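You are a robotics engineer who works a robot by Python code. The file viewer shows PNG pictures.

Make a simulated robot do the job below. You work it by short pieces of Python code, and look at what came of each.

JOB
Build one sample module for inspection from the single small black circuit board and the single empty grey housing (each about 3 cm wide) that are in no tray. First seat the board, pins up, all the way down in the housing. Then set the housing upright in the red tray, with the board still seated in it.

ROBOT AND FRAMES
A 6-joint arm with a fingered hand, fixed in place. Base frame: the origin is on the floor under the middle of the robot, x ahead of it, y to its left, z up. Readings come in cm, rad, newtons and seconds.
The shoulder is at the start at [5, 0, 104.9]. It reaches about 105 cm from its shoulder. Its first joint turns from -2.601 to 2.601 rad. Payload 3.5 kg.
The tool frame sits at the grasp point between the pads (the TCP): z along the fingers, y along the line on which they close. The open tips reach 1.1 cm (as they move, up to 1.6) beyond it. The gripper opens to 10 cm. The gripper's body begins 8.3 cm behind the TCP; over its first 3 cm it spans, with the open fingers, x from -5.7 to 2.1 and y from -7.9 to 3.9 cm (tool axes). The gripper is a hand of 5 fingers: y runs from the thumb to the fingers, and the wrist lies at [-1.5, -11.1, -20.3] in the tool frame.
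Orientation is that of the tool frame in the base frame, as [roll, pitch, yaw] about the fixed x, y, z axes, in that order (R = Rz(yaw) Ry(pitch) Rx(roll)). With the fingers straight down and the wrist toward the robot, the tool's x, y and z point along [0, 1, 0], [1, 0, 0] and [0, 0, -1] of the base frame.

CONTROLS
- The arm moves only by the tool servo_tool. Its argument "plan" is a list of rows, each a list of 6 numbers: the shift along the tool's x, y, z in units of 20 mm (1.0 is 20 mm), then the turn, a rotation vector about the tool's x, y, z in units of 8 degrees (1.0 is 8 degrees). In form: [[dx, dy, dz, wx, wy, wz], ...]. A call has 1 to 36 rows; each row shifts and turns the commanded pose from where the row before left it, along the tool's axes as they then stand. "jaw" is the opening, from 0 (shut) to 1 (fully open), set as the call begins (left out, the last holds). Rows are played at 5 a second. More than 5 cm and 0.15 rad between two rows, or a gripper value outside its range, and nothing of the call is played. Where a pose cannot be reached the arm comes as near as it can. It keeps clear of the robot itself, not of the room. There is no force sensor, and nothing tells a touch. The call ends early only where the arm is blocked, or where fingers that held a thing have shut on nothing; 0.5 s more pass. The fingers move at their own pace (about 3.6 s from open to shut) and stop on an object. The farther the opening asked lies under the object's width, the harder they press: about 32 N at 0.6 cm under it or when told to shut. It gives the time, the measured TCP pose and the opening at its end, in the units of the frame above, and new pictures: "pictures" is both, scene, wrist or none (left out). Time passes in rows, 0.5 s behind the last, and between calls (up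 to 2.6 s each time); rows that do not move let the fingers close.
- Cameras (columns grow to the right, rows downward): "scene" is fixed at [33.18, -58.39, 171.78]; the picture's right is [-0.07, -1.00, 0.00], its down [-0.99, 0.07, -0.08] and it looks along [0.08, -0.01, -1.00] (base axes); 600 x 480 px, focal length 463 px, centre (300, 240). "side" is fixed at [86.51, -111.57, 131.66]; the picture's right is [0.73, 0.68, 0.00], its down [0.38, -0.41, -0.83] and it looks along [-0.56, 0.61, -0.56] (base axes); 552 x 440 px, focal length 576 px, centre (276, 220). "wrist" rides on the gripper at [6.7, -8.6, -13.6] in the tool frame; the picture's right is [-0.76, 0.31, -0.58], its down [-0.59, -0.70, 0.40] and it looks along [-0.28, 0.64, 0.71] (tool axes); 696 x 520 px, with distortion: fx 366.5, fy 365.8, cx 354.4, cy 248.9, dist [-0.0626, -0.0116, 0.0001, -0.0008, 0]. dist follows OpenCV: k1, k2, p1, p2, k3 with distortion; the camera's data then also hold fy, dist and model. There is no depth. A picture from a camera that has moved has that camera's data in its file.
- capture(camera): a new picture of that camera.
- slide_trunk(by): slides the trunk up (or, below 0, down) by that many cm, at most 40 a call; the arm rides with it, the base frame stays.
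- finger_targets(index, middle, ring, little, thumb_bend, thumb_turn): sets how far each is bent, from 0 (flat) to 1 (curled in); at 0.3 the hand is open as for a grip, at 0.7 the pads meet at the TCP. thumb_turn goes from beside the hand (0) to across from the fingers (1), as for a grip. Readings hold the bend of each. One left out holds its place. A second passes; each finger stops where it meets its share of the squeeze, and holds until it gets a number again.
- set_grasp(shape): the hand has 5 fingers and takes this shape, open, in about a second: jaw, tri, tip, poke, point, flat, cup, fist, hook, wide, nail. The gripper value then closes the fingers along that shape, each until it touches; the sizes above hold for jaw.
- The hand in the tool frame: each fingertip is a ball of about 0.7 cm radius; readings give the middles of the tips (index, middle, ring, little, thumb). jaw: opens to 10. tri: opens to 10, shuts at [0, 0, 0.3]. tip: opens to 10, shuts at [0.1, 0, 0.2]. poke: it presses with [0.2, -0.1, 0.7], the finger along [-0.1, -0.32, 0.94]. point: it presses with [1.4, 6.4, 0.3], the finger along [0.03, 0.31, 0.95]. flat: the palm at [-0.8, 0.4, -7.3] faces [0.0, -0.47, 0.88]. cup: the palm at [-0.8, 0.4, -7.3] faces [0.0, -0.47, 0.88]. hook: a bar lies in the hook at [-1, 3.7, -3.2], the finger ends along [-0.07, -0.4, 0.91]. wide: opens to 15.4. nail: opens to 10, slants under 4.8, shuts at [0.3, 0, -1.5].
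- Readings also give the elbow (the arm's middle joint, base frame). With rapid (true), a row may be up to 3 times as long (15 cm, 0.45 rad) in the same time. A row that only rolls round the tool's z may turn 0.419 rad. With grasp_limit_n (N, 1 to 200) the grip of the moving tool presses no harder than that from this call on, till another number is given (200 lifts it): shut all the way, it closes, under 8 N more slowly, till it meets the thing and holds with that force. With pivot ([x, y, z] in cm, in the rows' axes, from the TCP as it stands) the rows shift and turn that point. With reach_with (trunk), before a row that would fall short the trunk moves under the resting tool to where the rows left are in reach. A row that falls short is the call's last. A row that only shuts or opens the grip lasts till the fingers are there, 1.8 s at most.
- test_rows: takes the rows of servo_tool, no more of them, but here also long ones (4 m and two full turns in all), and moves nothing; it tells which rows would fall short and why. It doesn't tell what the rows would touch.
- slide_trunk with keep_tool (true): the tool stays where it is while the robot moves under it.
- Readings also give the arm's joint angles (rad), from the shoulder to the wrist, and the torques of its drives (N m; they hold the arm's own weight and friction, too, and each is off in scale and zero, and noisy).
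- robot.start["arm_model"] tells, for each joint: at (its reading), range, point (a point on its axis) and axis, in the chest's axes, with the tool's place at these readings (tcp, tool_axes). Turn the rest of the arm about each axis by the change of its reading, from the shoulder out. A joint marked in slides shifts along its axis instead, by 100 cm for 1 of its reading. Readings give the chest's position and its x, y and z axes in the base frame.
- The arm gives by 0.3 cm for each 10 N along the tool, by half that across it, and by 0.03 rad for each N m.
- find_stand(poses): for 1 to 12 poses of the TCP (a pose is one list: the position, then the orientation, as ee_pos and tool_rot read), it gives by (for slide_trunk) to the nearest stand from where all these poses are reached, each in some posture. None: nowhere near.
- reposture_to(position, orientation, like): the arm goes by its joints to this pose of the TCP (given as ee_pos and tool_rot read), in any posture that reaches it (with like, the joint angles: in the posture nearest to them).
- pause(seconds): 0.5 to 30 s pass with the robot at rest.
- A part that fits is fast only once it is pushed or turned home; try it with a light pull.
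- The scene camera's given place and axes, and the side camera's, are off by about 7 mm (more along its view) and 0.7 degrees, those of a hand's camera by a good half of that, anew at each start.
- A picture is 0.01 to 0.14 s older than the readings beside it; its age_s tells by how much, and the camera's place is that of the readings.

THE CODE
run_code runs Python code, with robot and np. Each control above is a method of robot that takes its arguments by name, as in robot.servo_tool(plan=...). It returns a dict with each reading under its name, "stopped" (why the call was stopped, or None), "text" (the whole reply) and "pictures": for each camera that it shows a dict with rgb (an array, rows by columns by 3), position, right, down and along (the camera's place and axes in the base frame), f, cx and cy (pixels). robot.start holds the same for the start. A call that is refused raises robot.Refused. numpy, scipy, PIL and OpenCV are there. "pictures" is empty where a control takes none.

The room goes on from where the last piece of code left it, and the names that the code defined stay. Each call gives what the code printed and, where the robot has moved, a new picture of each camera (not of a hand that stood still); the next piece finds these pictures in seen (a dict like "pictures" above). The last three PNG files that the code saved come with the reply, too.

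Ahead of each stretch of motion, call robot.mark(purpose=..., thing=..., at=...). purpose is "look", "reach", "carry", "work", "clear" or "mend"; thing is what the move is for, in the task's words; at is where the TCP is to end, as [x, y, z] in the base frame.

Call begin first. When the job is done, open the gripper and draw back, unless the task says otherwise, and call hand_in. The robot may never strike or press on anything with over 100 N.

Request:
begin()

```text
The code runs in /workdir/runs/start0.
t: 0.0
ee_pos: [54.29, -29.75, 104.11]
tool_rot: [3.141, -0.001, 1.57]
finger_gap: 10.0
shape: jaw
bend: [0.3, 0.3, 0.3, 0.3, 0.3, 0.98]
fingertips: [[0.57, 5.45, 0.0], [-1.13, 5.64, 0.43], [-2.78, 5.77, -0.09], [-4.34, 5.32, -2.07], [0.02, -5.8, 0.36]]
joint angles: [0.686, 1.95, 0.0, 0.051, 0.394, -1.433, -0.635]
joint torques: [-0.6, 12.42, -0.33, 10.46, 0.5, 0.74, 0.01]
elbow: [36.06, -25.31, 121.03]
trunk travel left (down, up): [-54.4, 16.6]
chest position: [0.1, 0.06, 104.74]
chest axes: [[1.0, 0.0002, -0.0004], [-0.0002, 1.0, 0.0001], [0.0004, -0.0001, 1.0]]
at 0 s; pictures: scene, wrist, side
```

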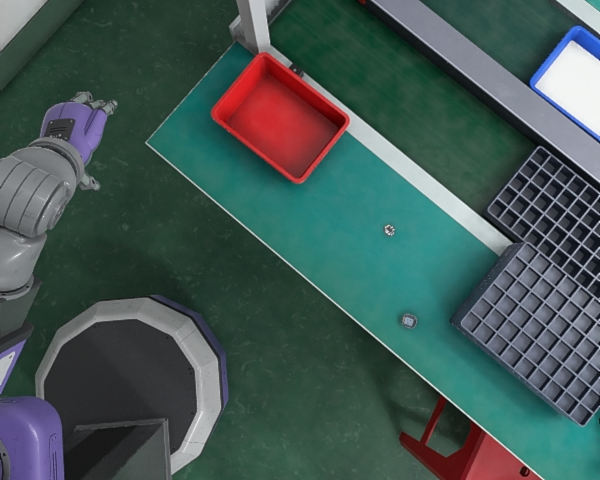

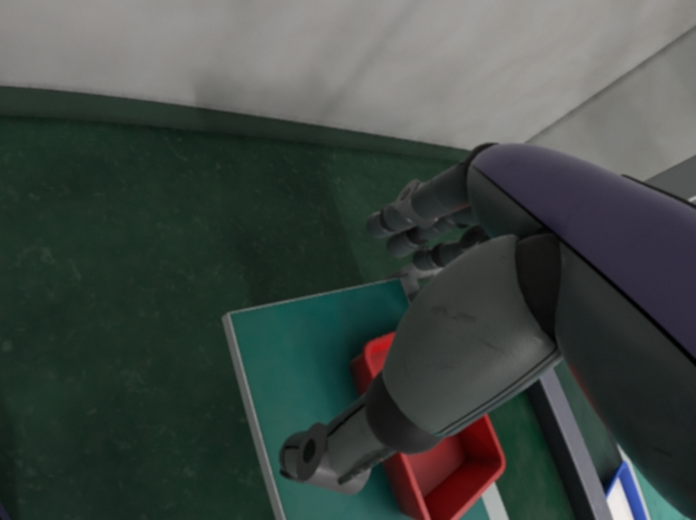

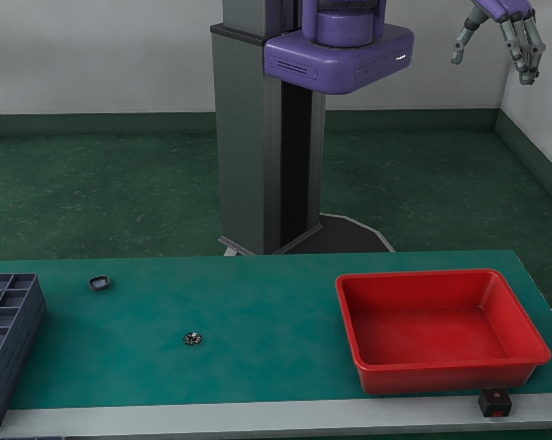

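```python
import numpy as np, cv2
from PIL import Image
from scipy.spatial.transform import Rotation as Rot
S=robot.start
print(S.keys())
print(S['arm_model'])
for k,p in S['pictures'].items():
    print(k,{a:(b if a!='rgb' else b.shape) for a,b in p.items()})
def crop(p,c,r,sc,name=None):
    im=p['rgb'] if isinstance(p,dict) else p
    x,y=c
    o=Image.fromarray(im).crop((x-r,y-r,x+r,y+r)).resize((2*r*sc,2*r*sc),Image.BICUBIC)
    if name:o.save(name)
    return np.array(o)
P=S['pictures']
a=np.hstack([crop(P['scene'],(390,230),20,12),crop(P['scene'],(409,321),20,12)])
b=np.hstack([crop(P['side'],(193,339),20,12),crop(P['side'],(99,283),20,12)])
Image.fromarray(np.vstack([a,b])).save('c.png')
```

```text
dict_keys(['stopped', 'text', 't', 'ee_pos', 'tool_rot', 'finger_gap', 'shape', 'bend', 'fingertips', 'joint angles', 'joint torques', 'elbow', 'trunk travel left (down, up)', 'chest position', 'chest axes', 'pictures', 'arm_model'])
{'at': [0.68522, 1.94936, 0.0, 0.05096, 0.39479, -1.43257, -0.63582], 'range': [[-2.56563, 2.56563], [0.66323, 2.40855], [0.0, 0.0], [0.0, 0.33161], [-2.86234, 2.86234], [-2.00713, 2.00713], [-3.00197, 3.00197]], 'point': [[4.97, 0.01, -12.97], [4.96, 0.01, 0.03], [30.86, -21.16, 13.35], [35.96, -25.33, 15.97], [35.96, -25.33, 15.97], [43.15, -31.21, 19.67], [47.07, -31.21, 14.48]], 'axis': [[0.0004, -0.0001, -1.0], [-0.6328, -0.7743, -0.0002], [0.0, 0.0, 0.0], [0.7194, -0.5879, 0.3699], [0.7194, -0.5879, 0.3699], [-0.4739, -0.8048, -0.3575], [0.6022, 0.0, -0.7984]], 'slides': [False, False, False, True, False, False, False], 'tcp': [54.28, -29.71, -0.62], 'tool_axes': [[-0.0003, 1.0, -0.0002], [1.0, 0.0003, 0.0004], [0.0004, -0.0002, -1.0]]}
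scene {'position': array([ 33.18, -58.39, 171.78]), 'right': array([-0.0713, -0.9975,  0.    ]), 'down': array([-0.9945,  0.0711, -0.0765]), 'along': array([ 0.0763, -0.0055, -0.9971]), 'f': 463.1, 'cx': 300.0, 'cy': 240.0, 'age_s': 0.047, 'rgb': (480, 600, 3)}
wrist {'position': array([ 45.68, -23.12, 117.75]), 'right': array([ 0.307 , -0.7566,  0.5773]), 'down': array([-0.703 , -0.5892, -0.3983]), 'along': array([ 0.6415, -0.2836, -0.7128]), 'f': 366.5, 'cx': 354.4, 'cy': 248.9, 'fy': 365.8, 'dist': array([-0.0626, -0.0116,  0.0001, -0.0008,  0.    ]), 'model': 'radial', 'age_s': 0.031, 'rgb': (520, 696, 3)}
side {'position': array([  86.51, -111.57,  131.66]), 'right': array([0.7347, 0.6784, 0.    ]), 'down': array([ 0.3769, -0.4082, -0.8314]), 'along': array([-0.564 ,  0.6109, -0.5556]), 'f': 575.7, 'cx': 276.0, 'cy': 220.0, 'age_s': 0.041, 'rgb': (440, 552, 3)}
at 0 s; pictures: c.png
```

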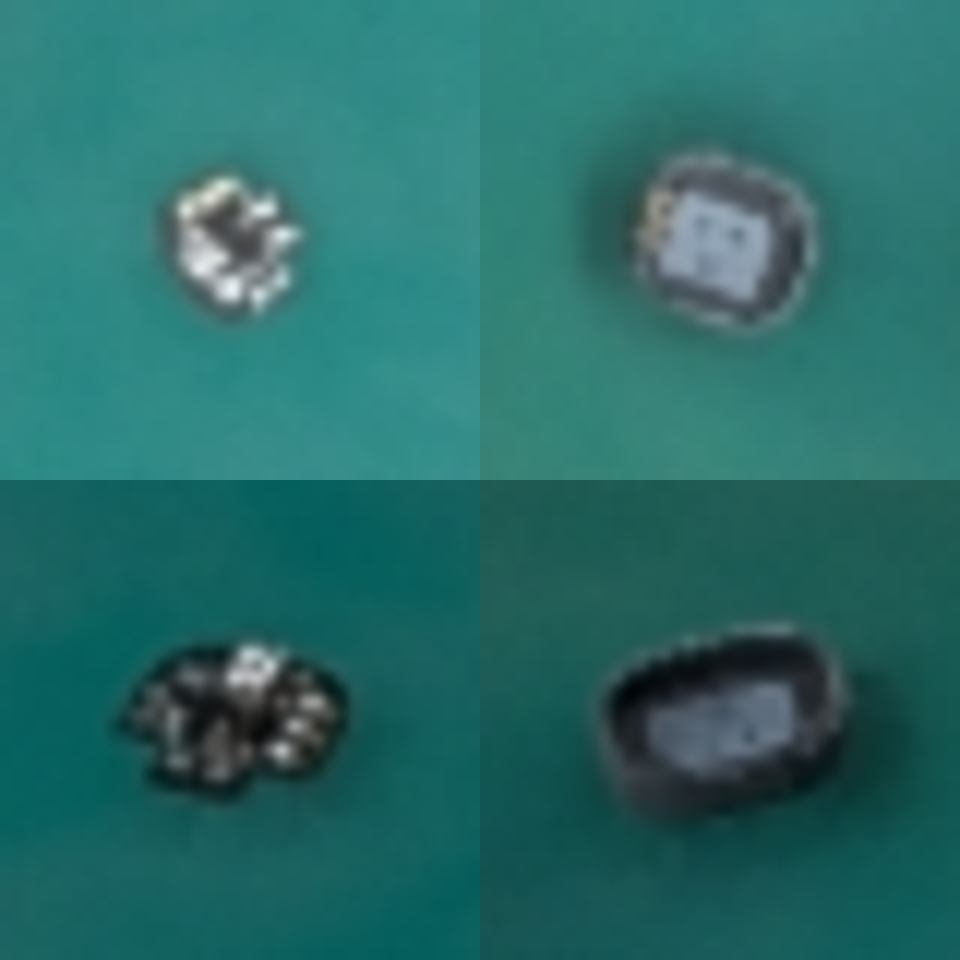

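```python
def ray(p,uv):
    u,v=uv
    if 'dist' in p:
        K=np.array([[p['f'],0,p['cx']],[0,p['fy'],p['cy']],[0,0,1]])
        x,y=cv2.undistortPoints(np.array([[[u,v]]],float),K,np.array(p['dist']))[0,0]
    else:
        x=(u-p['cx'])/p['f'];y=(v-p['cy'])/p['f']
    d=p['along']+x*p['right']+y*p['down']
    return np.array(p['position'],float),d/np.linalg.norm(d)
def proj(p,X):
    X=np.atleast_2d(X)-p['position']
    c=np.stack([X@p['right'],X@p['down'],X@p['along']],1)
    if 'dist' in p:
        K=np.array([[p['f'],0,p['cx']],[0,p['fy'],p['cy']],[0,0,1]])
        return cv2.projectPoints(c,np.zeros(3),np.zeros(3),K,np.array(p['dist']))[0][:,0]
    return np.stack([p['cx']+p['f']*c[:,0]/c[:,2],p['cy']+p['f']*c[:,1]/c[:,2]],1)
def tri(*obs):
    A=np.zeros((3,3));b=np.zeros(3);rs=[]
    for p,uv in obs:
        o,d=ray(p,uv);M=np.eye(3)-np.outer(d,d);A+=M;b+=M@o;rs.append((o,M))
    X=np.linalg.solve(A,b)
    return X,[round(float(np.linalg.norm(M@(X-o))),2) for o,M in rs]
def onz(p,uv,z):
    o,d=ray(p,uv);return o+d*(z-o[2])/d[2]
np.set_printoptions(precision=3,suppress=True)
sc,sd,wr=P['scene'],P['side'],P['wrist']
print('board',tri((sc,(389.3,230.5)),(sd,(192.5,339))))
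print('housing',tri((sc,(409.3,321)),(sd,(99.3,282))))
print('corner',tri((sc,(146.5,143.5)),(sd,(513,250.5))),tri((sc,(146.5,143.5)),(sd,(513,250.5)),(wr,(228,314))))
Image.fromarray(sc['rgb']).resize((1500,1200),Image.BICUBIC).save('a.png')
Image.fromarray(sd['rgb']).resize((1380,1100),Image.BICUBIC).save('b.png')
```

```text
board (array([ 40.919, -78.067,  75.28 ]), [0.47, 0.47])
housing (array([ 22.109, -80.355,  75.924]), [0.35, 0.35])
corner (array([ 63.487, -27.672,  73.989]), [0.34, 0.34]) (array([ 63.503, -28.278,  74.565]), [0.61, 0.35, 0.37])
at 0 s; pictures: a.png, b.png
```

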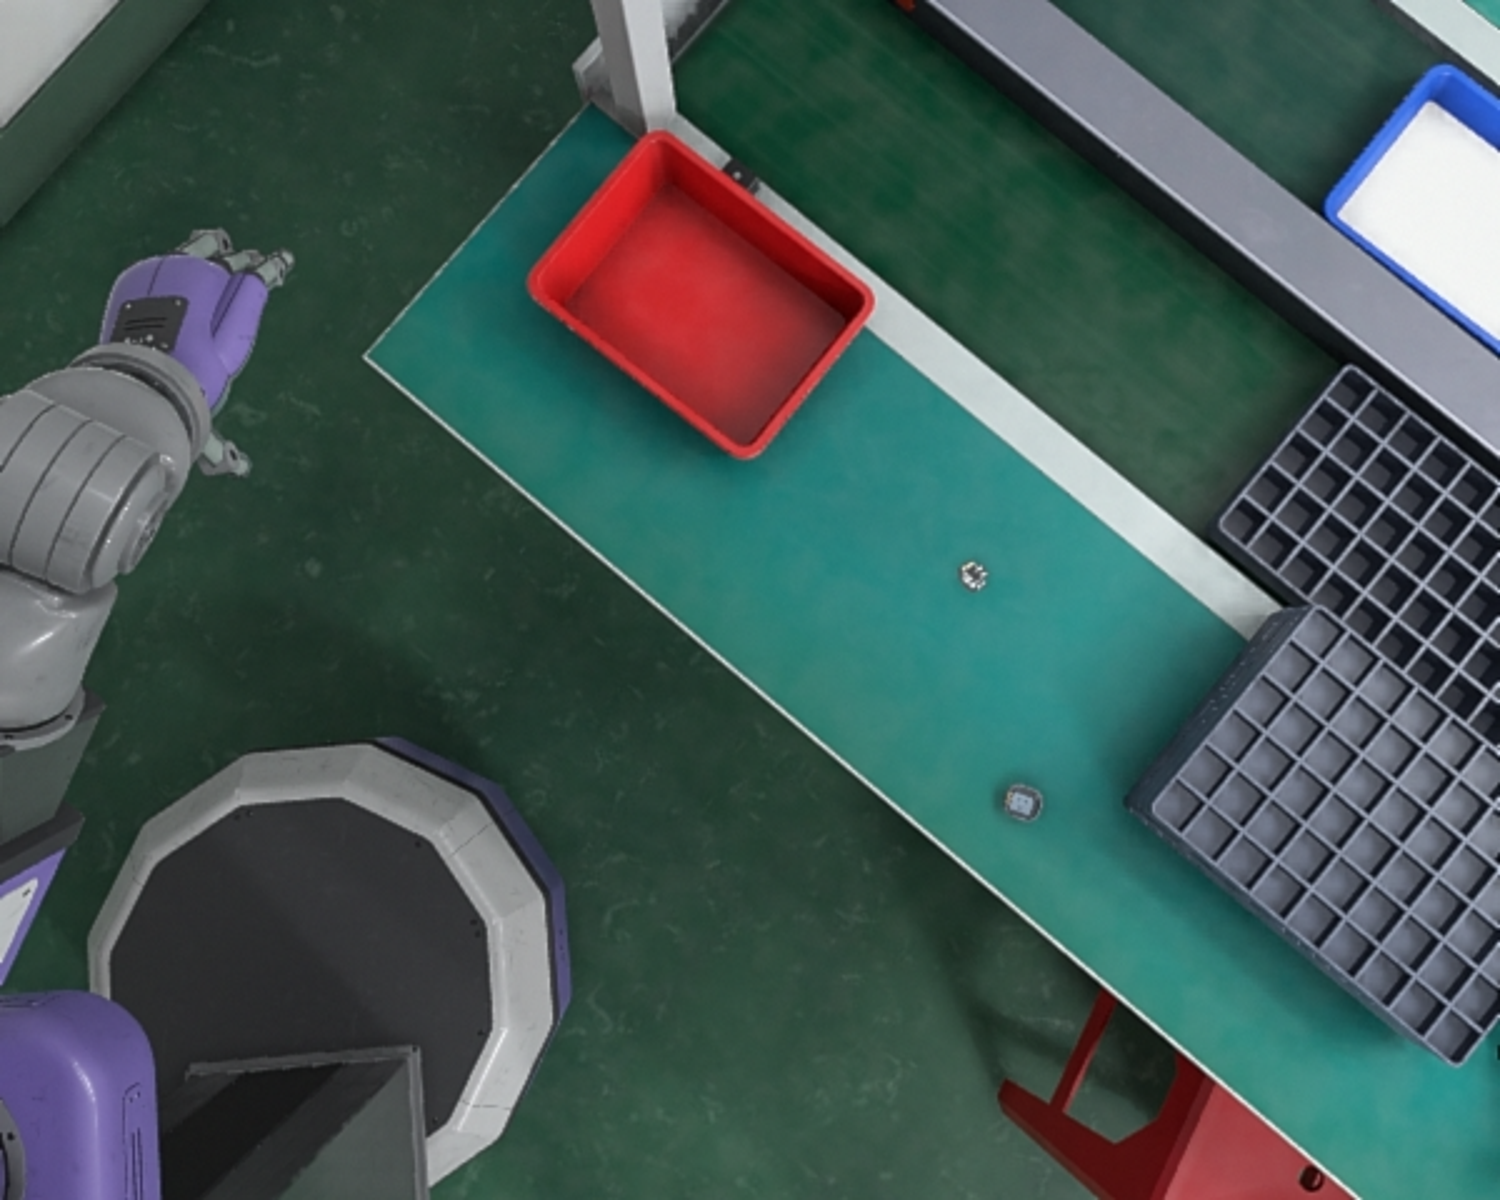

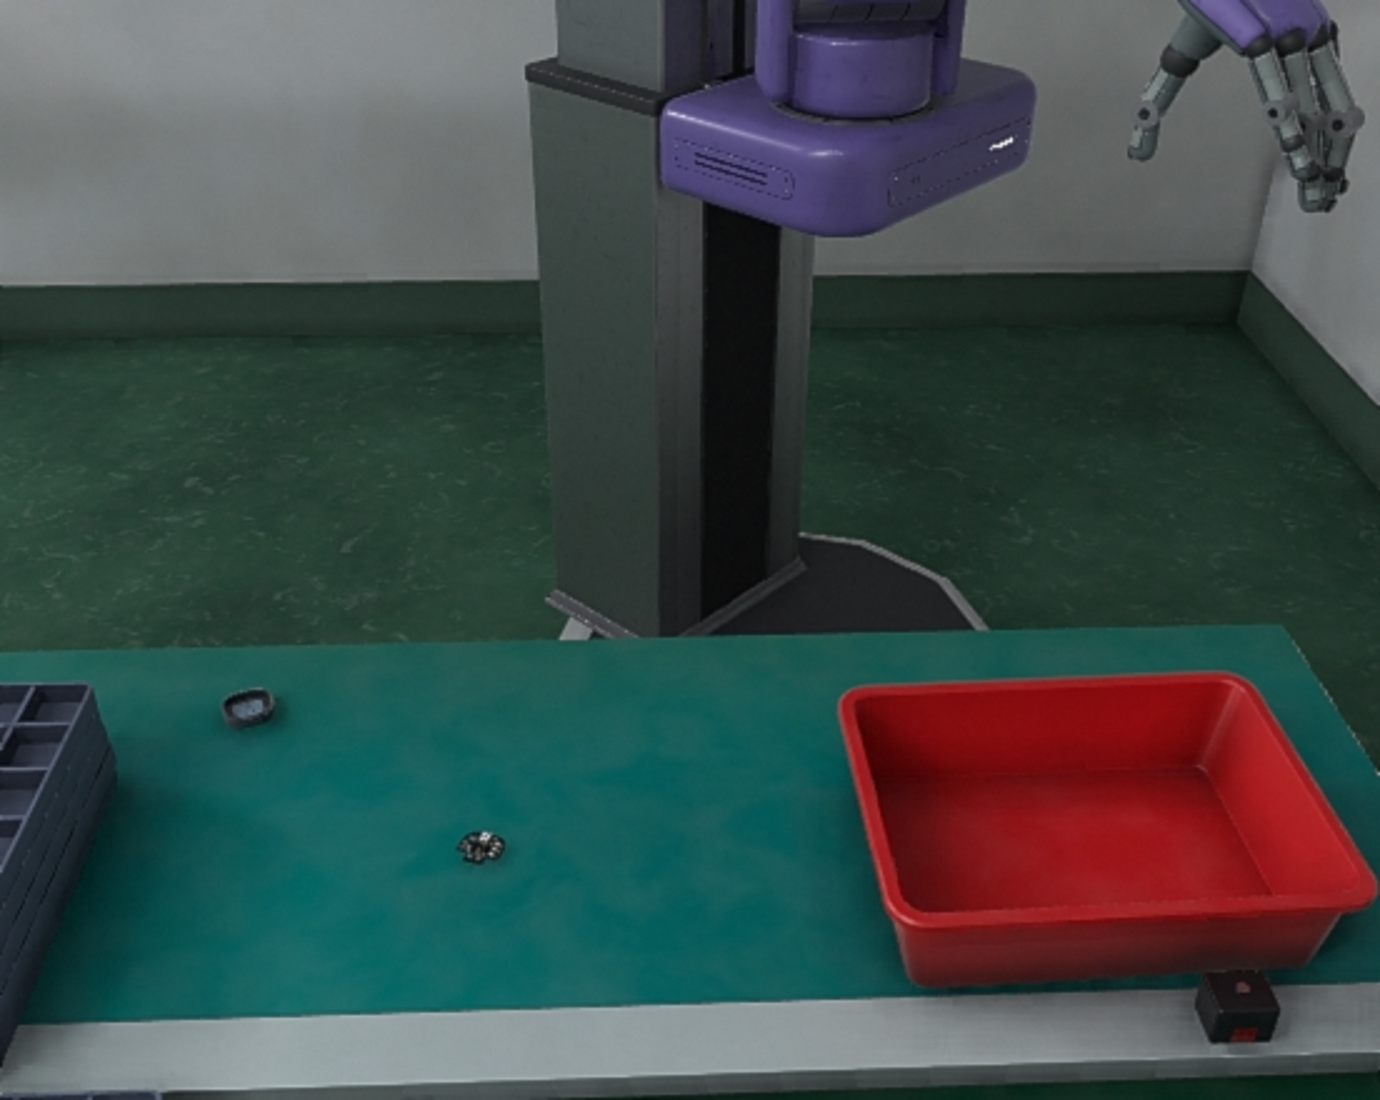

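```python
def cap(cam,n=6):
    ims=[]
    for i in range(n):
        r=robot.capture(camera=cam);p=r['pictures'][cam];ims.append(p['rgb'].astype(np.float32))
    p=dict(p);p['f32']=np.mean(ims,0);p['rgb']=np.clip(p['f32']+.5,0,255).astype(np.uint8)
    p['sd']=float(np.std(ims,0).mean())
    return p
sc0=cap('scene',8);sd0=cap('side',8);wr0=cap('wrist',4)
print(sc0['sd'],sd0['sd'],wr0['sd'])
def gam(im,g=0.6): return (255*(im/255.)**g).astype(np.uint8)
a=np.hstack([crop(sc0,(390,230),15,16),crop(sc0,(409,321),15,16)])
b=np.hstack([crop(sd0,(193,339),15,16),crop(sd0,(99,283),15,16)])
Image.fromarray(np.vstack([a,gam(b)])).save('c.png')
def Rdown(phi): # tool y (thumb->fingers) heading phi in base
    y=np.array([np.cos(phi),np.sin(phi),0]);z=np.array([0,0,-1.]);return np.stack([np.cross(y,z),y,z],1)
def rpy(R): return Rot.from_matrix(R).as_euler('xyz').tolist()
for nm,X in (('board',[41,-78,75]),('hous',[22,-80.4,75]),('tray',[64,-57,76])):
    for ph in range(-180,180,30):
        r=robot.find_stand(poses=[X+rpy(Rdown(np.radians(ph)))])
        print(nm,ph,r['text'][:150].replace('\n',' '))
```

```text
0.6907867193222046 0.6913910508155823 4.2231340408325195
board -180 by: None
board -150 by: None
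board -120 by: None
board -90 by: 0.0
board -60 by: 0.0
board -30 by: None
board 0 by: None
board 30 by: None
board 60 by: None
board 90 by: None
board 120 by: None
board 150 by: None
hous -180 by: None
hous -150 by: None
hous -120 by: 0.0
hous -90 by: 0.0
hous -60 by: 0.0
hous -30 by: 0.0
hous 0 by: None
hous 30 by: None
hous 60 by: None
hous 90 by: None
hous 120 by: None
hous 150 by: None
tray -180 by: None
tray -150 by: None
tray -120 by: None
tray -90 by: 0.0
tray -60 by: 0.0
tray -30 by: 0.0
tray 0 by: 0.0
tray 30 by: None
tray 60 by: None
tray 90 by: None
tray 120 by: None
tray 150 by: None
at 0 s; pictures: scene, wrist, side, c.png
```

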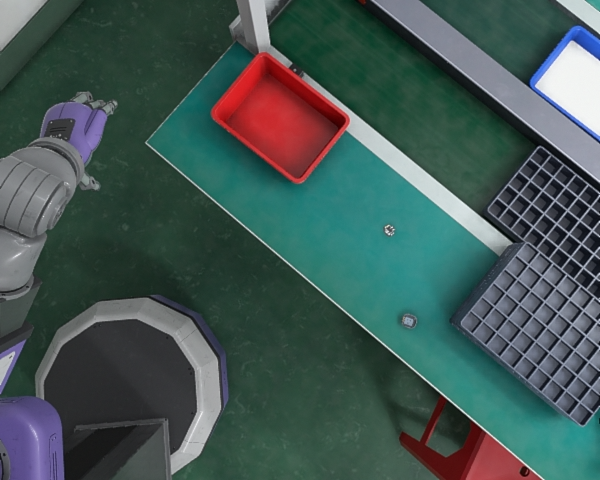

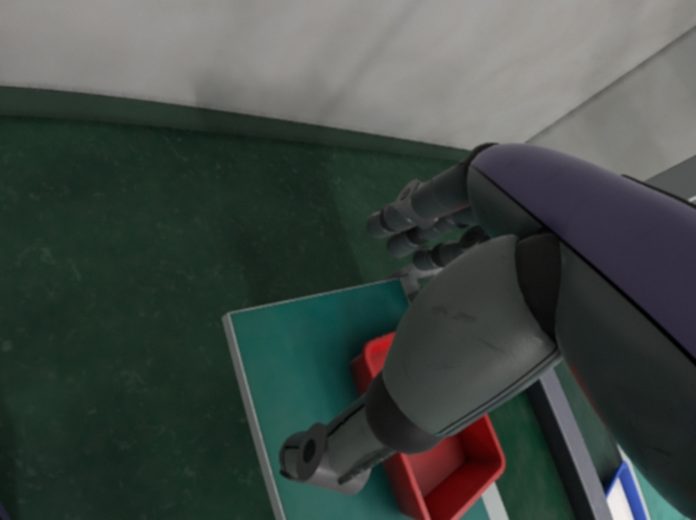

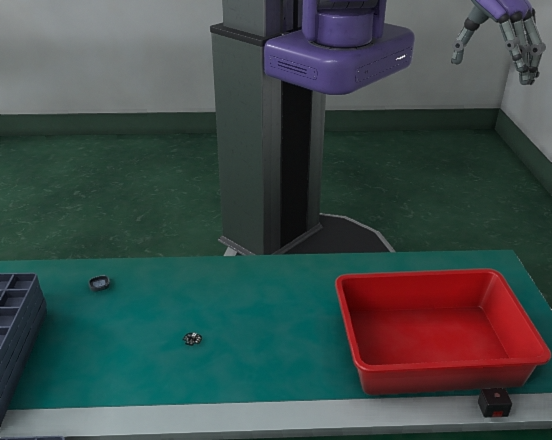

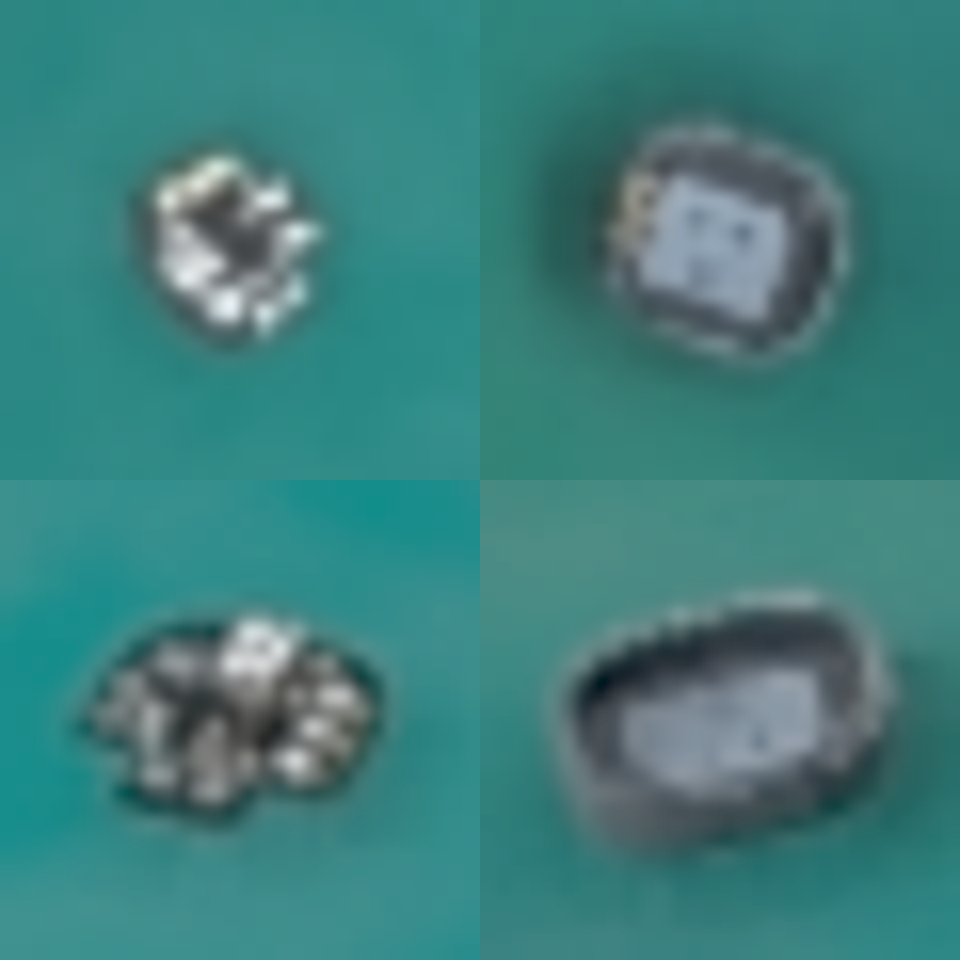

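```python
from scipy.interpolate import CubicSpline, PchipInterpolator
from scipy.spatial.transform import Slerp
last=S
def pose(r=None):
    r=r or last
    return np.array(r['ee_pos'],float),Rot.from_euler('xyz',r['tool_rot']).as_matrix()
def rows_from(p,R,poses):
    out=[]
    for q,Q in poses:
        d=R.T@(q-p)/2.0;w=Rot.from_matrix(R.T@Q).as_rotvec()/np.radians(8)
        out.append([float(x) for x in np.r_[d,w]]);p,R=q,Q
    return out
def bez(pts,t):
    pts=[np.array(x,float) for x in pts]
    while len(pts)>1: pts=[a*(1-t)+b*t for a,b in zip(pts[:-1],pts[1:])]
    return pts[0]
def path(p,R,q,Q,n,ctrl=(),ease=True):
    sl=Slerp([0,1],Rot.from_matrix([R,Q]))
    ts=np.linspace(0,1,400);c=np.array([bez([p,*ctrl,q],t) for t in ts])
    s=np.r_[0,np.cumsum(np.linalg.norm(np.diff(c,axis=0),axis=1))]+ts*1e-6;s/=s[-1]
    out=[]
    for i in range(1,n+1):
        u=i/n
        if ease:u=0.4*u+0.6*(3*u*u-2*u**3)
        out.append((bez([p,*ctrl,q],np.interp(u,s,ts)),sl(min(u,1)).as_matrix()))
    return out
def show(r):
    for k in ('t','stopped','ee_pos','tool_rot','finger_gap','shape','bend','fingertips','joint angles','joint torques','chest position'):
        print(k,':',np.array(r[k]).tolist() if k in r and r[k] is not None else None)
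for nm,X in (('board',[41,-78,75]),('hous',[22,-80.4,75])):
    print(nm,[ph for ph in range(-160,10,5) if 'None' not in robot.find_stand(poses=[X+rpy(Rdown(np.radians(ph)))])['text']])
# tray rim
for a,b in (((299,183),(338,277)),((212,114),(495,269.5)),((263,53),(550,357)),((349,120),(361,368))):
    print(tri((sc,a),(sd,b)))
print('grey stack',tri((sc,(460,323)),(sd,(36,274))))
p,R=pose()
ps=path(p,R,np.array([41,-77,88.]),Rdown(np.radians(-72)),16,ctrl=[[44,-66,101]])
rows=rows_from(p,R,ps)
print(np.abs(rows).max(0));print(robot.test_rows(plan=rows)['text'])
```

```text
board [-110, -105, -100, -95, -90, -85, -80, -75, -70, -65, -60, -55, -50, -45, -40, -35]
hous [-145, -140, -135, -130, -125, -120, -115, -110, -105, -100, -95, -90, -85, -80, -75, -70, -65, -60, -55, -50, -45, -40, -35, -30, -25]
(array([ 51.122, -59.83 ,  80.766]), [0.5, 0.5])
(array([ 66.342, -43.317,  80.714]), [0.5, 0.5])
(array([ 78.387, -54.334,  80.519]), [0.48, 0.48])
(array([ 63.133, -70.862,  80.609]), [0.63, 0.63])
grey stack (array([ 21.723, -88.673,  82.19 ]), [0.42, 0.42])
[2.025 1.005 0.879 0.    0.001 0.728]
every row is in reach
fingertips at the last pose, as now bent (base frame): [[43.3, -82.0, 88.2], [41.8, -82.8, 87.8], [40.2, -83.3, 88.2], [38.6, -83.4, 90.3], [39.3, -71.5, 87.9]]
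at 0 s; pictures: scene, wrist, side
```

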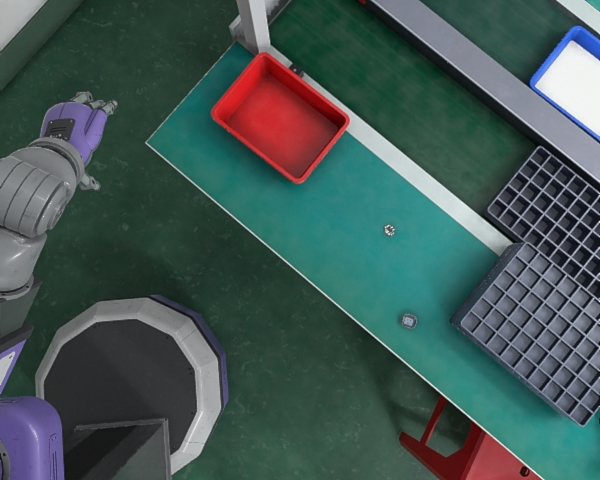

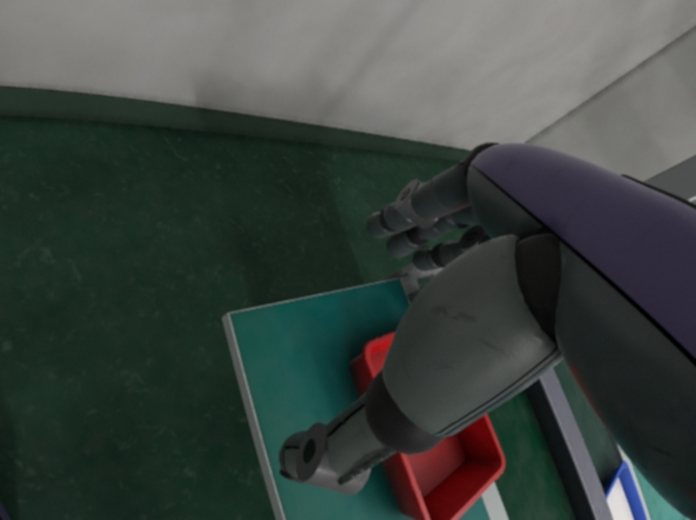

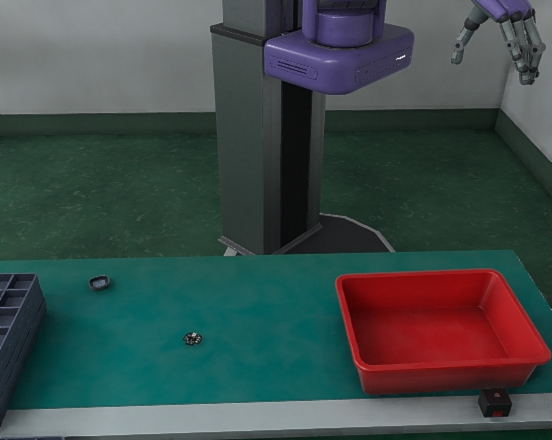

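```python
robot.mark(purpose="reach",thing="small black circuit board",at=[41,-78,75.5])
last=robot.set_grasp(shape='nail');show(last)
p,R=pose()
ps=path(p,R,np.array([40,-72.5,85.]),Rdown(np.radians(-72)),15,ctrl=[[40,-58,98]])
last=robot.servo_tool(plan=rows_from(p,R,ps),jaw=0.42);show(last)
cmd=ps[-1]
V=[]
def snap(n=8,others=True):
    v={'r':last,'w':cap('wrist',n)}
    if others: v['sd']=cap('side',2);v['sc']=cap('scene',2)
    V.append(v);return v
v=snap()
B=np.array([40.9,-78.1,75.3]);H=np.array([22.1,-80.4,75.9])
ub,uh=proj(v['w'],[B,H]).round().astype(int);print(ub,uh)
Image.fromarray(gam(np.hstack([crop(v['w'],ub,40,9),crop(v['w'],uh,40,9)]),.7)).save('c.png')
```

```text
t : 0.9
stopped : None
ee_pos : [54.29, -29.77, 104.11]
tool_rot : [3.141, -0.001, 1.57]
finger_gap : 9.96
shape : nail
bend : [0.3, 0.89, 0.9, 0.92, 0.29, 0.98]
fingertips : [[0.14, 5.51, 0.04], [-0.92, -1.09, -2.9], [-2.34, -1.6, -3.49], [-3.5, -1.46, -4.19], [0.02, -5.8, 0.36]]
joint angles : [0.686, 1.95, 0.0, 0.051, 0.394, -1.433, -0.635]
joint torques : [-0.21, 13.0, -0.63, 10.07, 0.55, 0.67, -0.02]
chest position : [0.1, 0.06, 104.74]
t : 5.2
stopped : None
ee_pos : [40.21, -72.74, 85.32]
tool_rot : [3.138, 0.0, 0.317]
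finger_gap : 4.16
shape : nail
bend : [0.64, 0.91, 0.94, 0.96, 0.44, 1.0]
fingertips : [[0.16, 2.76, -1.4], [-0.78, -1.29, -3.24], [-2.4, -1.72, -4.1], [-3.38, -1.67, -4.89], [0.15, -2.82, -1.42]]
joint angles : [1.119, 1.583, 0.0, 0.215, -0.101, -0.941, 0.168]
joint torques : [-0.77, 17.15, -0.26, 1.02, -0.08, 0.87, 0.05]
chest position : [-0.02, -0.15, 104.96]
[307 303] [467 452]
at 5 s; pictures: scene, wrist, side, c.png
```

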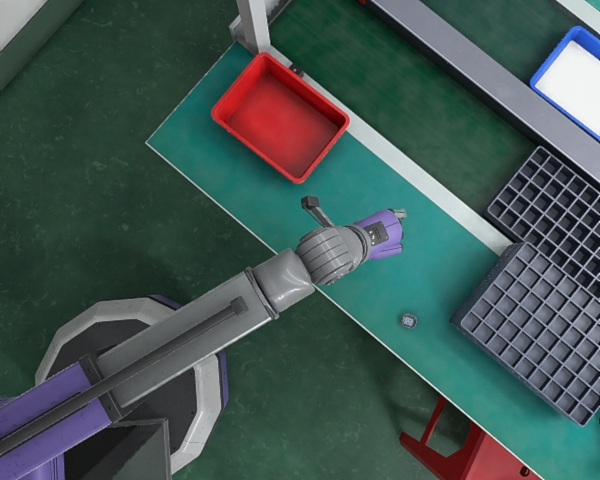

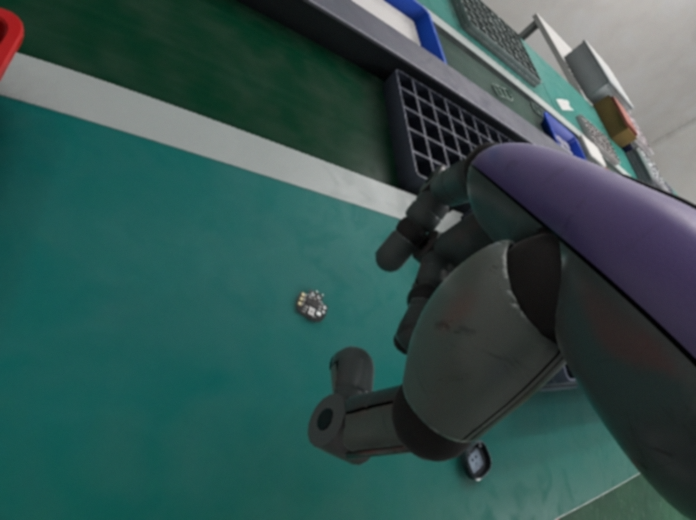

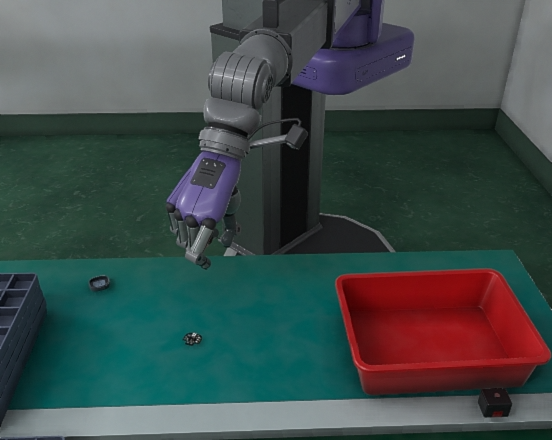

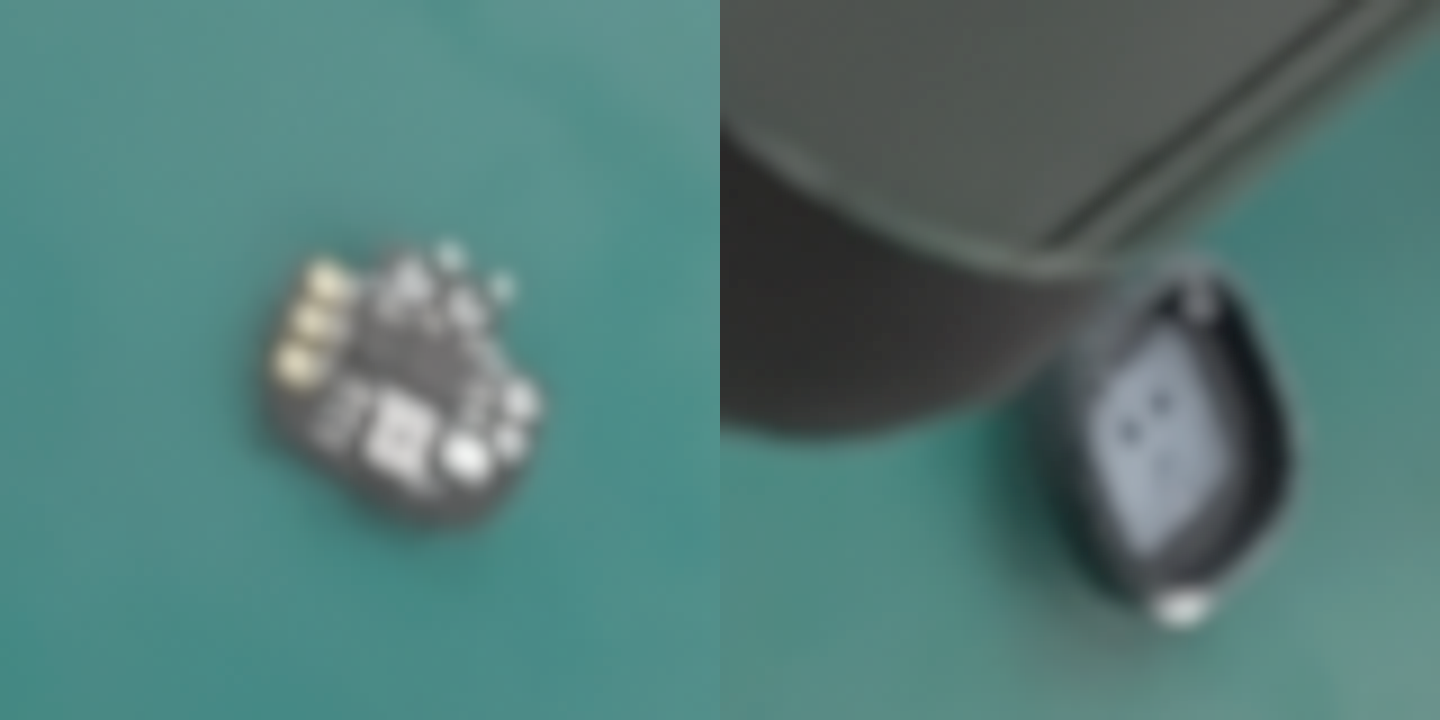

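```python
w=V[0]['w']
print(tri((sc,(389.3,230.5)),(sd,(192.5,339)),(w,(311,305))))
print(tri((sd,(192.5,339)),(w,(311,305))),tri((sc,(389.3,230.5)),(w,(311,305))))
print(tri((sc,(409.3,321)),(sd,(99.3,282)),(w,(478.5,459.5))))
def sharp(im,s=1.2,a=1.2):
    im=im.astype(np.float32);return np.clip(im+a*(im-cv2.GaussianBlur(im,(0,0),s)),0,255)
def rect(p,C,half=2.4,n=480,g=0.7,sh=0,grid=False):
    # top view: up = +x base, right = -y base
    t=(np.arange(n)-n/2+.5)*2*half/n
    X=C[0]-t[:,None]+0*t[None,:];Y=C[1]-t[None,:]+0*t[:,None]
    uv=proj(p,np.stack([X.ravel(),Y.ravel(),np.full(n*n,C[2])],1)).astype(np.float32).reshape(n,n,2)
    im=p.get('f32',p['rgb']).astype(np.float32)
    if sh: im=sharp(im,1.2,sh)
    o=cv2.remap(im,uv[...,0]-.5,uv[...,1]-.5,cv2.INTER_LANCZOS4)
    o=gam(np.clip(o,0,255),g).copy()
    if grid:
        for k in np.arange(-int(half),int(half)+1):
            for l in np.arange(-int(half),int(half)+1):
                cv2.drawMarker(o,(int(n/2+k*n/2/half),int(n/2+l*n/2/half)),(255,0,0),cv2.MARKER_CROSS,6,1)
    return o
zb,zh=75.2,75.8
a=np.hstack([rect(sc0,onz(sc0,(389.3,230.5),zb),grid=1),rect(sd0,onz(sd0,(192.5,339),zb),grid=1),rect(w,onz(w,(311,305),zb),sh=1.5,grid=1)])
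b=np.hstack([rect(sc0,onz(sc0,(409.3,321),zh),grid=1),rect(sd0,onz(sd0,(99.3,281),zh),grid=1),rect(w,onz(w,(478.5,459.5),zh),sh=1.5,grid=1)])
Image.fromarray(np.vstack([a,b])).save('c.png')
```

```text
(array([ 40.805, -78.098,  75.367]), [0.57, 0.37, 0.25])
(array([ 40.534, -78.344,  75.208]), [0.01, 0.01]) (array([ 40.928, -77.311,  76.872]), [0.18, 0.18])
(array([ 21.927, -80.268,  76.366]), [0.53, 0.49, 0.64])
at 5 s; pictures: c.png
```

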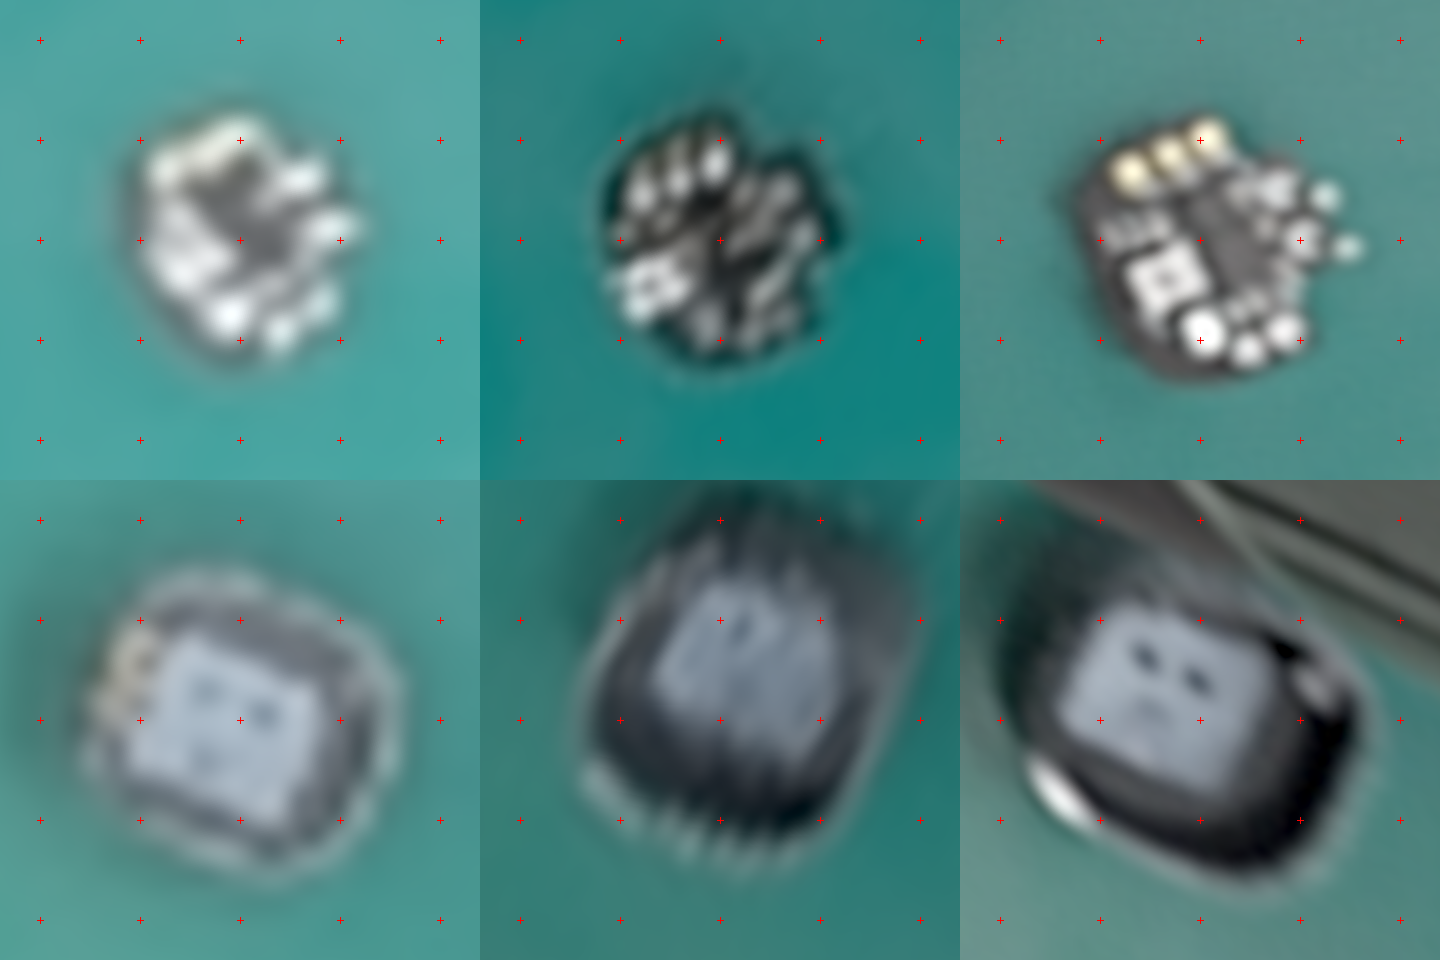

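```python
def tips(r):
    p,R=pose(r);return p+np.array(r['fingertips'])@R.T
def zoom(p,c,r,s,g=0.6,sh=0,circ=(),pts=(),polys=()):
    im=p.get('f32',p['rgb']).astype(np.float32)
    if sh: im=sharp(im,1.2,sh)
    x0,y0=int(round(c[0]))-r,int(round(c[1]))-r
    t=(np.arange(2*r*s)+.5)/s-.5
    U,Vv=np.meshgrid((x0+t).astype(np.float32),(y0+t).astype(np.float32))
    o=gam(np.clip(cv2.remap(im,U,Vv,cv2.INTER_CUBIC),0,255),g).copy()
    f=lambda uv:((np.array(uv)-[x0,y0])*s)
    for X,rad in circ:
        uv=f(proj(p,X)[0]);d=(X-p['position'])@p['along']
        cv2.circle(o,tuple(int(a) for a in uv),int(rad*p['f']/d*s),(255,0,0),1)
    for X in pts:
        uv=f(proj(p,X)[0] if len(X)==3 else X);cv2.drawMarker(o,tuple(int(a) for a in uv),(255,255,0),cv2.MARKER_CROSS,8,1)
    for k,Pl in enumerate(polys):
        cv2.polylines(o,[f(proj(p,Pl)).round().astype(np.int32)],True,[(255,0,0),(255,255,0),(255,0,255),(0,255,255)][k%4],1)
    print('origin',x0,y0,'scale',s)
    return o
v=V[0];T=tips(v['r'])
print(proj(v['w'],T[[0,4]]),proj(v['sd'],T[[0,4]]))
a=zoom(v['w'],(365,315),90,4,circ=[(T[0],.7),(T[4],.7)])
b=zoom(v['sd'],(210,245),30,12,circ=[(T[0],.7),(T[4],.7)])
Image.fromarray(np.hstack([a,b])).save('c.png')
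p,R=pose()
for ph in (-25,-20,-15,-10,-5):
    print(ph,robot.test_rows(plan=rows_from(p,R,[(np.array([22,-80.5,75.5]),Rdown(np.radians(ph)))]))['text'][:200])
```

```text
[[381.198 262.551]
 [344.694 365.579]] [[207.275 263.445]
 [228.347 239.926]]
origin 275 225 scale 4
origin 180 215 scale 12
-25 every row is in reach
fingertips at the last pose, as now bent (base frame): [[24.4, -81.2, 76.7], [20.4, -80.4, 78.6], [19.3, -81.6, 79.5], [18.9, -82.6, 80.2], [19.3, -78.9, 76.8]]
-20 every row is in reach
fingertips at the last pose, as now bent (base frame): [[24.5, -81.0, 76.7], [20.4, -80.5, 78.6], [19.4, -81.9, 79.4], [19.1, -82.8, 80.2], [19.2, -79.1, 76.8]]
-15 every row is in reach
fingertips at the last pose, as now bent (base frame): [[24.6, -80.7, 76.7], [20.4, -80.7, 78.6], [19.5, -82.1, 79.4], [19.4, -83.1, 80.2], [19.1, -79.4, 76.8]]
-10 every row is in reach
fingertips at the last pose, as now bent (base frame): [[24.6, -80.5, 76.7], [20.5, -80.8, 78.6], [19.7, -82.3, 79.4], [19.6, -83.3, 80.2], [19.1, -79.6, 76.8]]
-5 every row is in reach
fingertips at the last pose, as now bent (base frame): [[24.6, -80.2, 76.7], [20.5, -80.9, 78.5], [19.9, -82.4, 79.4], [19.9, -83.4, 80.2], [19.0, -79.8, 76.8]]
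at 5 s; pictures: scene, wrist, side, c.png
```

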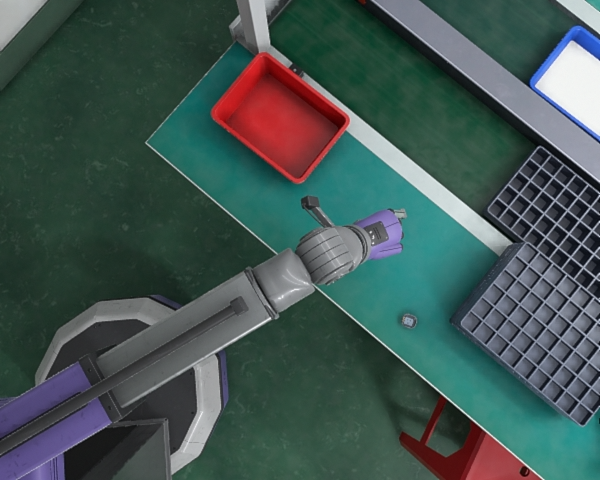

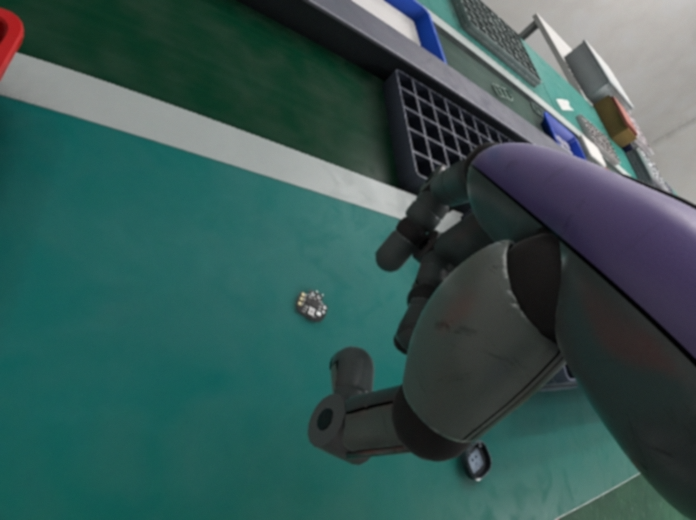

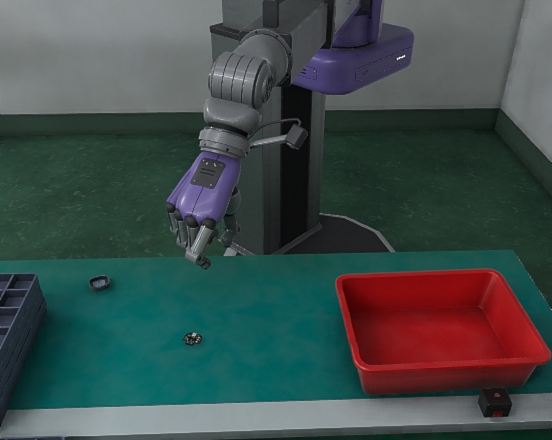

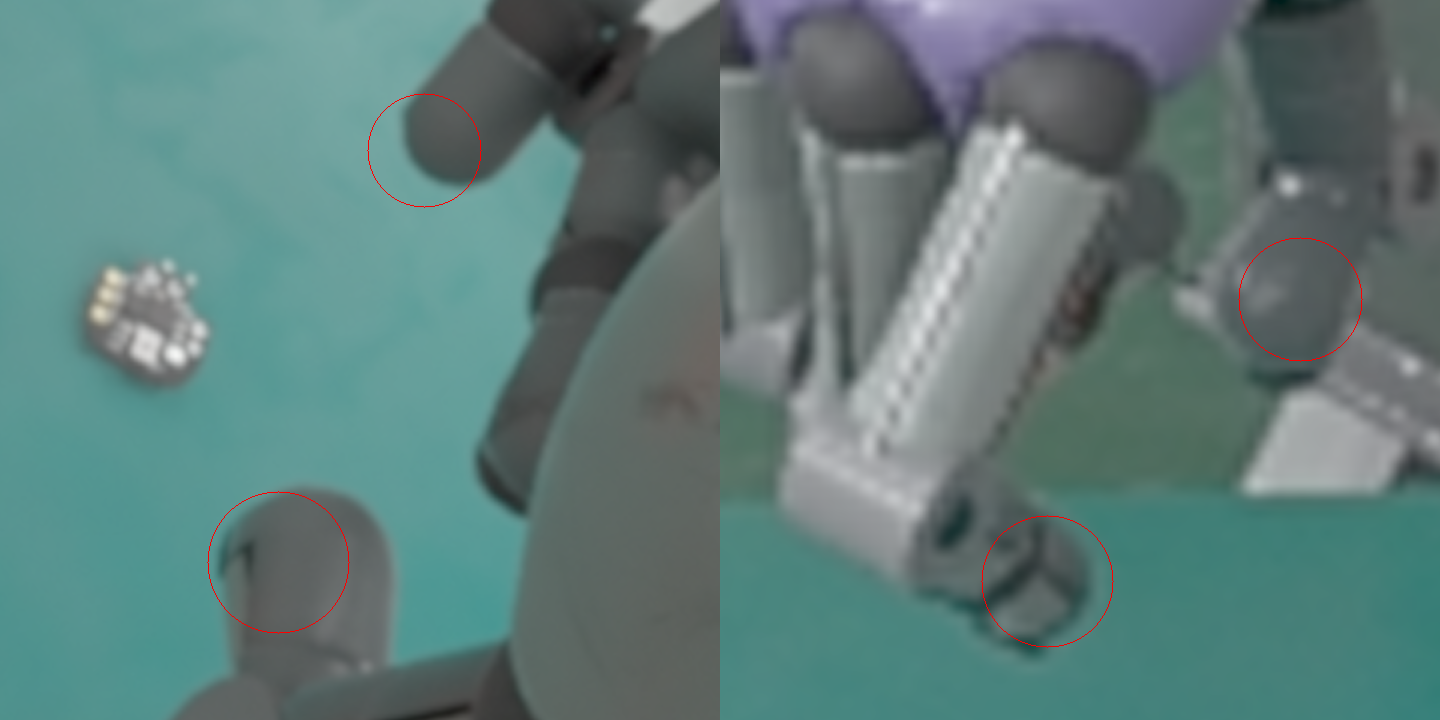

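```python
T0=tips(S)
Image.fromarray(np.hstack([zoom(wr0,(405,240),60,6,circ=[(t,.7) for t in T0]),zoom(wr0,(300,455),60,6,circ=[(t,.7) for t in T0])])).save('a.png')
Image.fromarray(zoom(V[0]['w'],(480,130),130,5,sh=1)).save('b.png')
Image.fromarray(zoom(sc0,(500,130),110,6)).save('c.png')
```

```text
origin 345 180 scale 6
origin 240 395 scale 6
origin 350 0 scale 5
origin 390 20 scale 6
at 5 s; pictures: a.png, b.png, c.png
```

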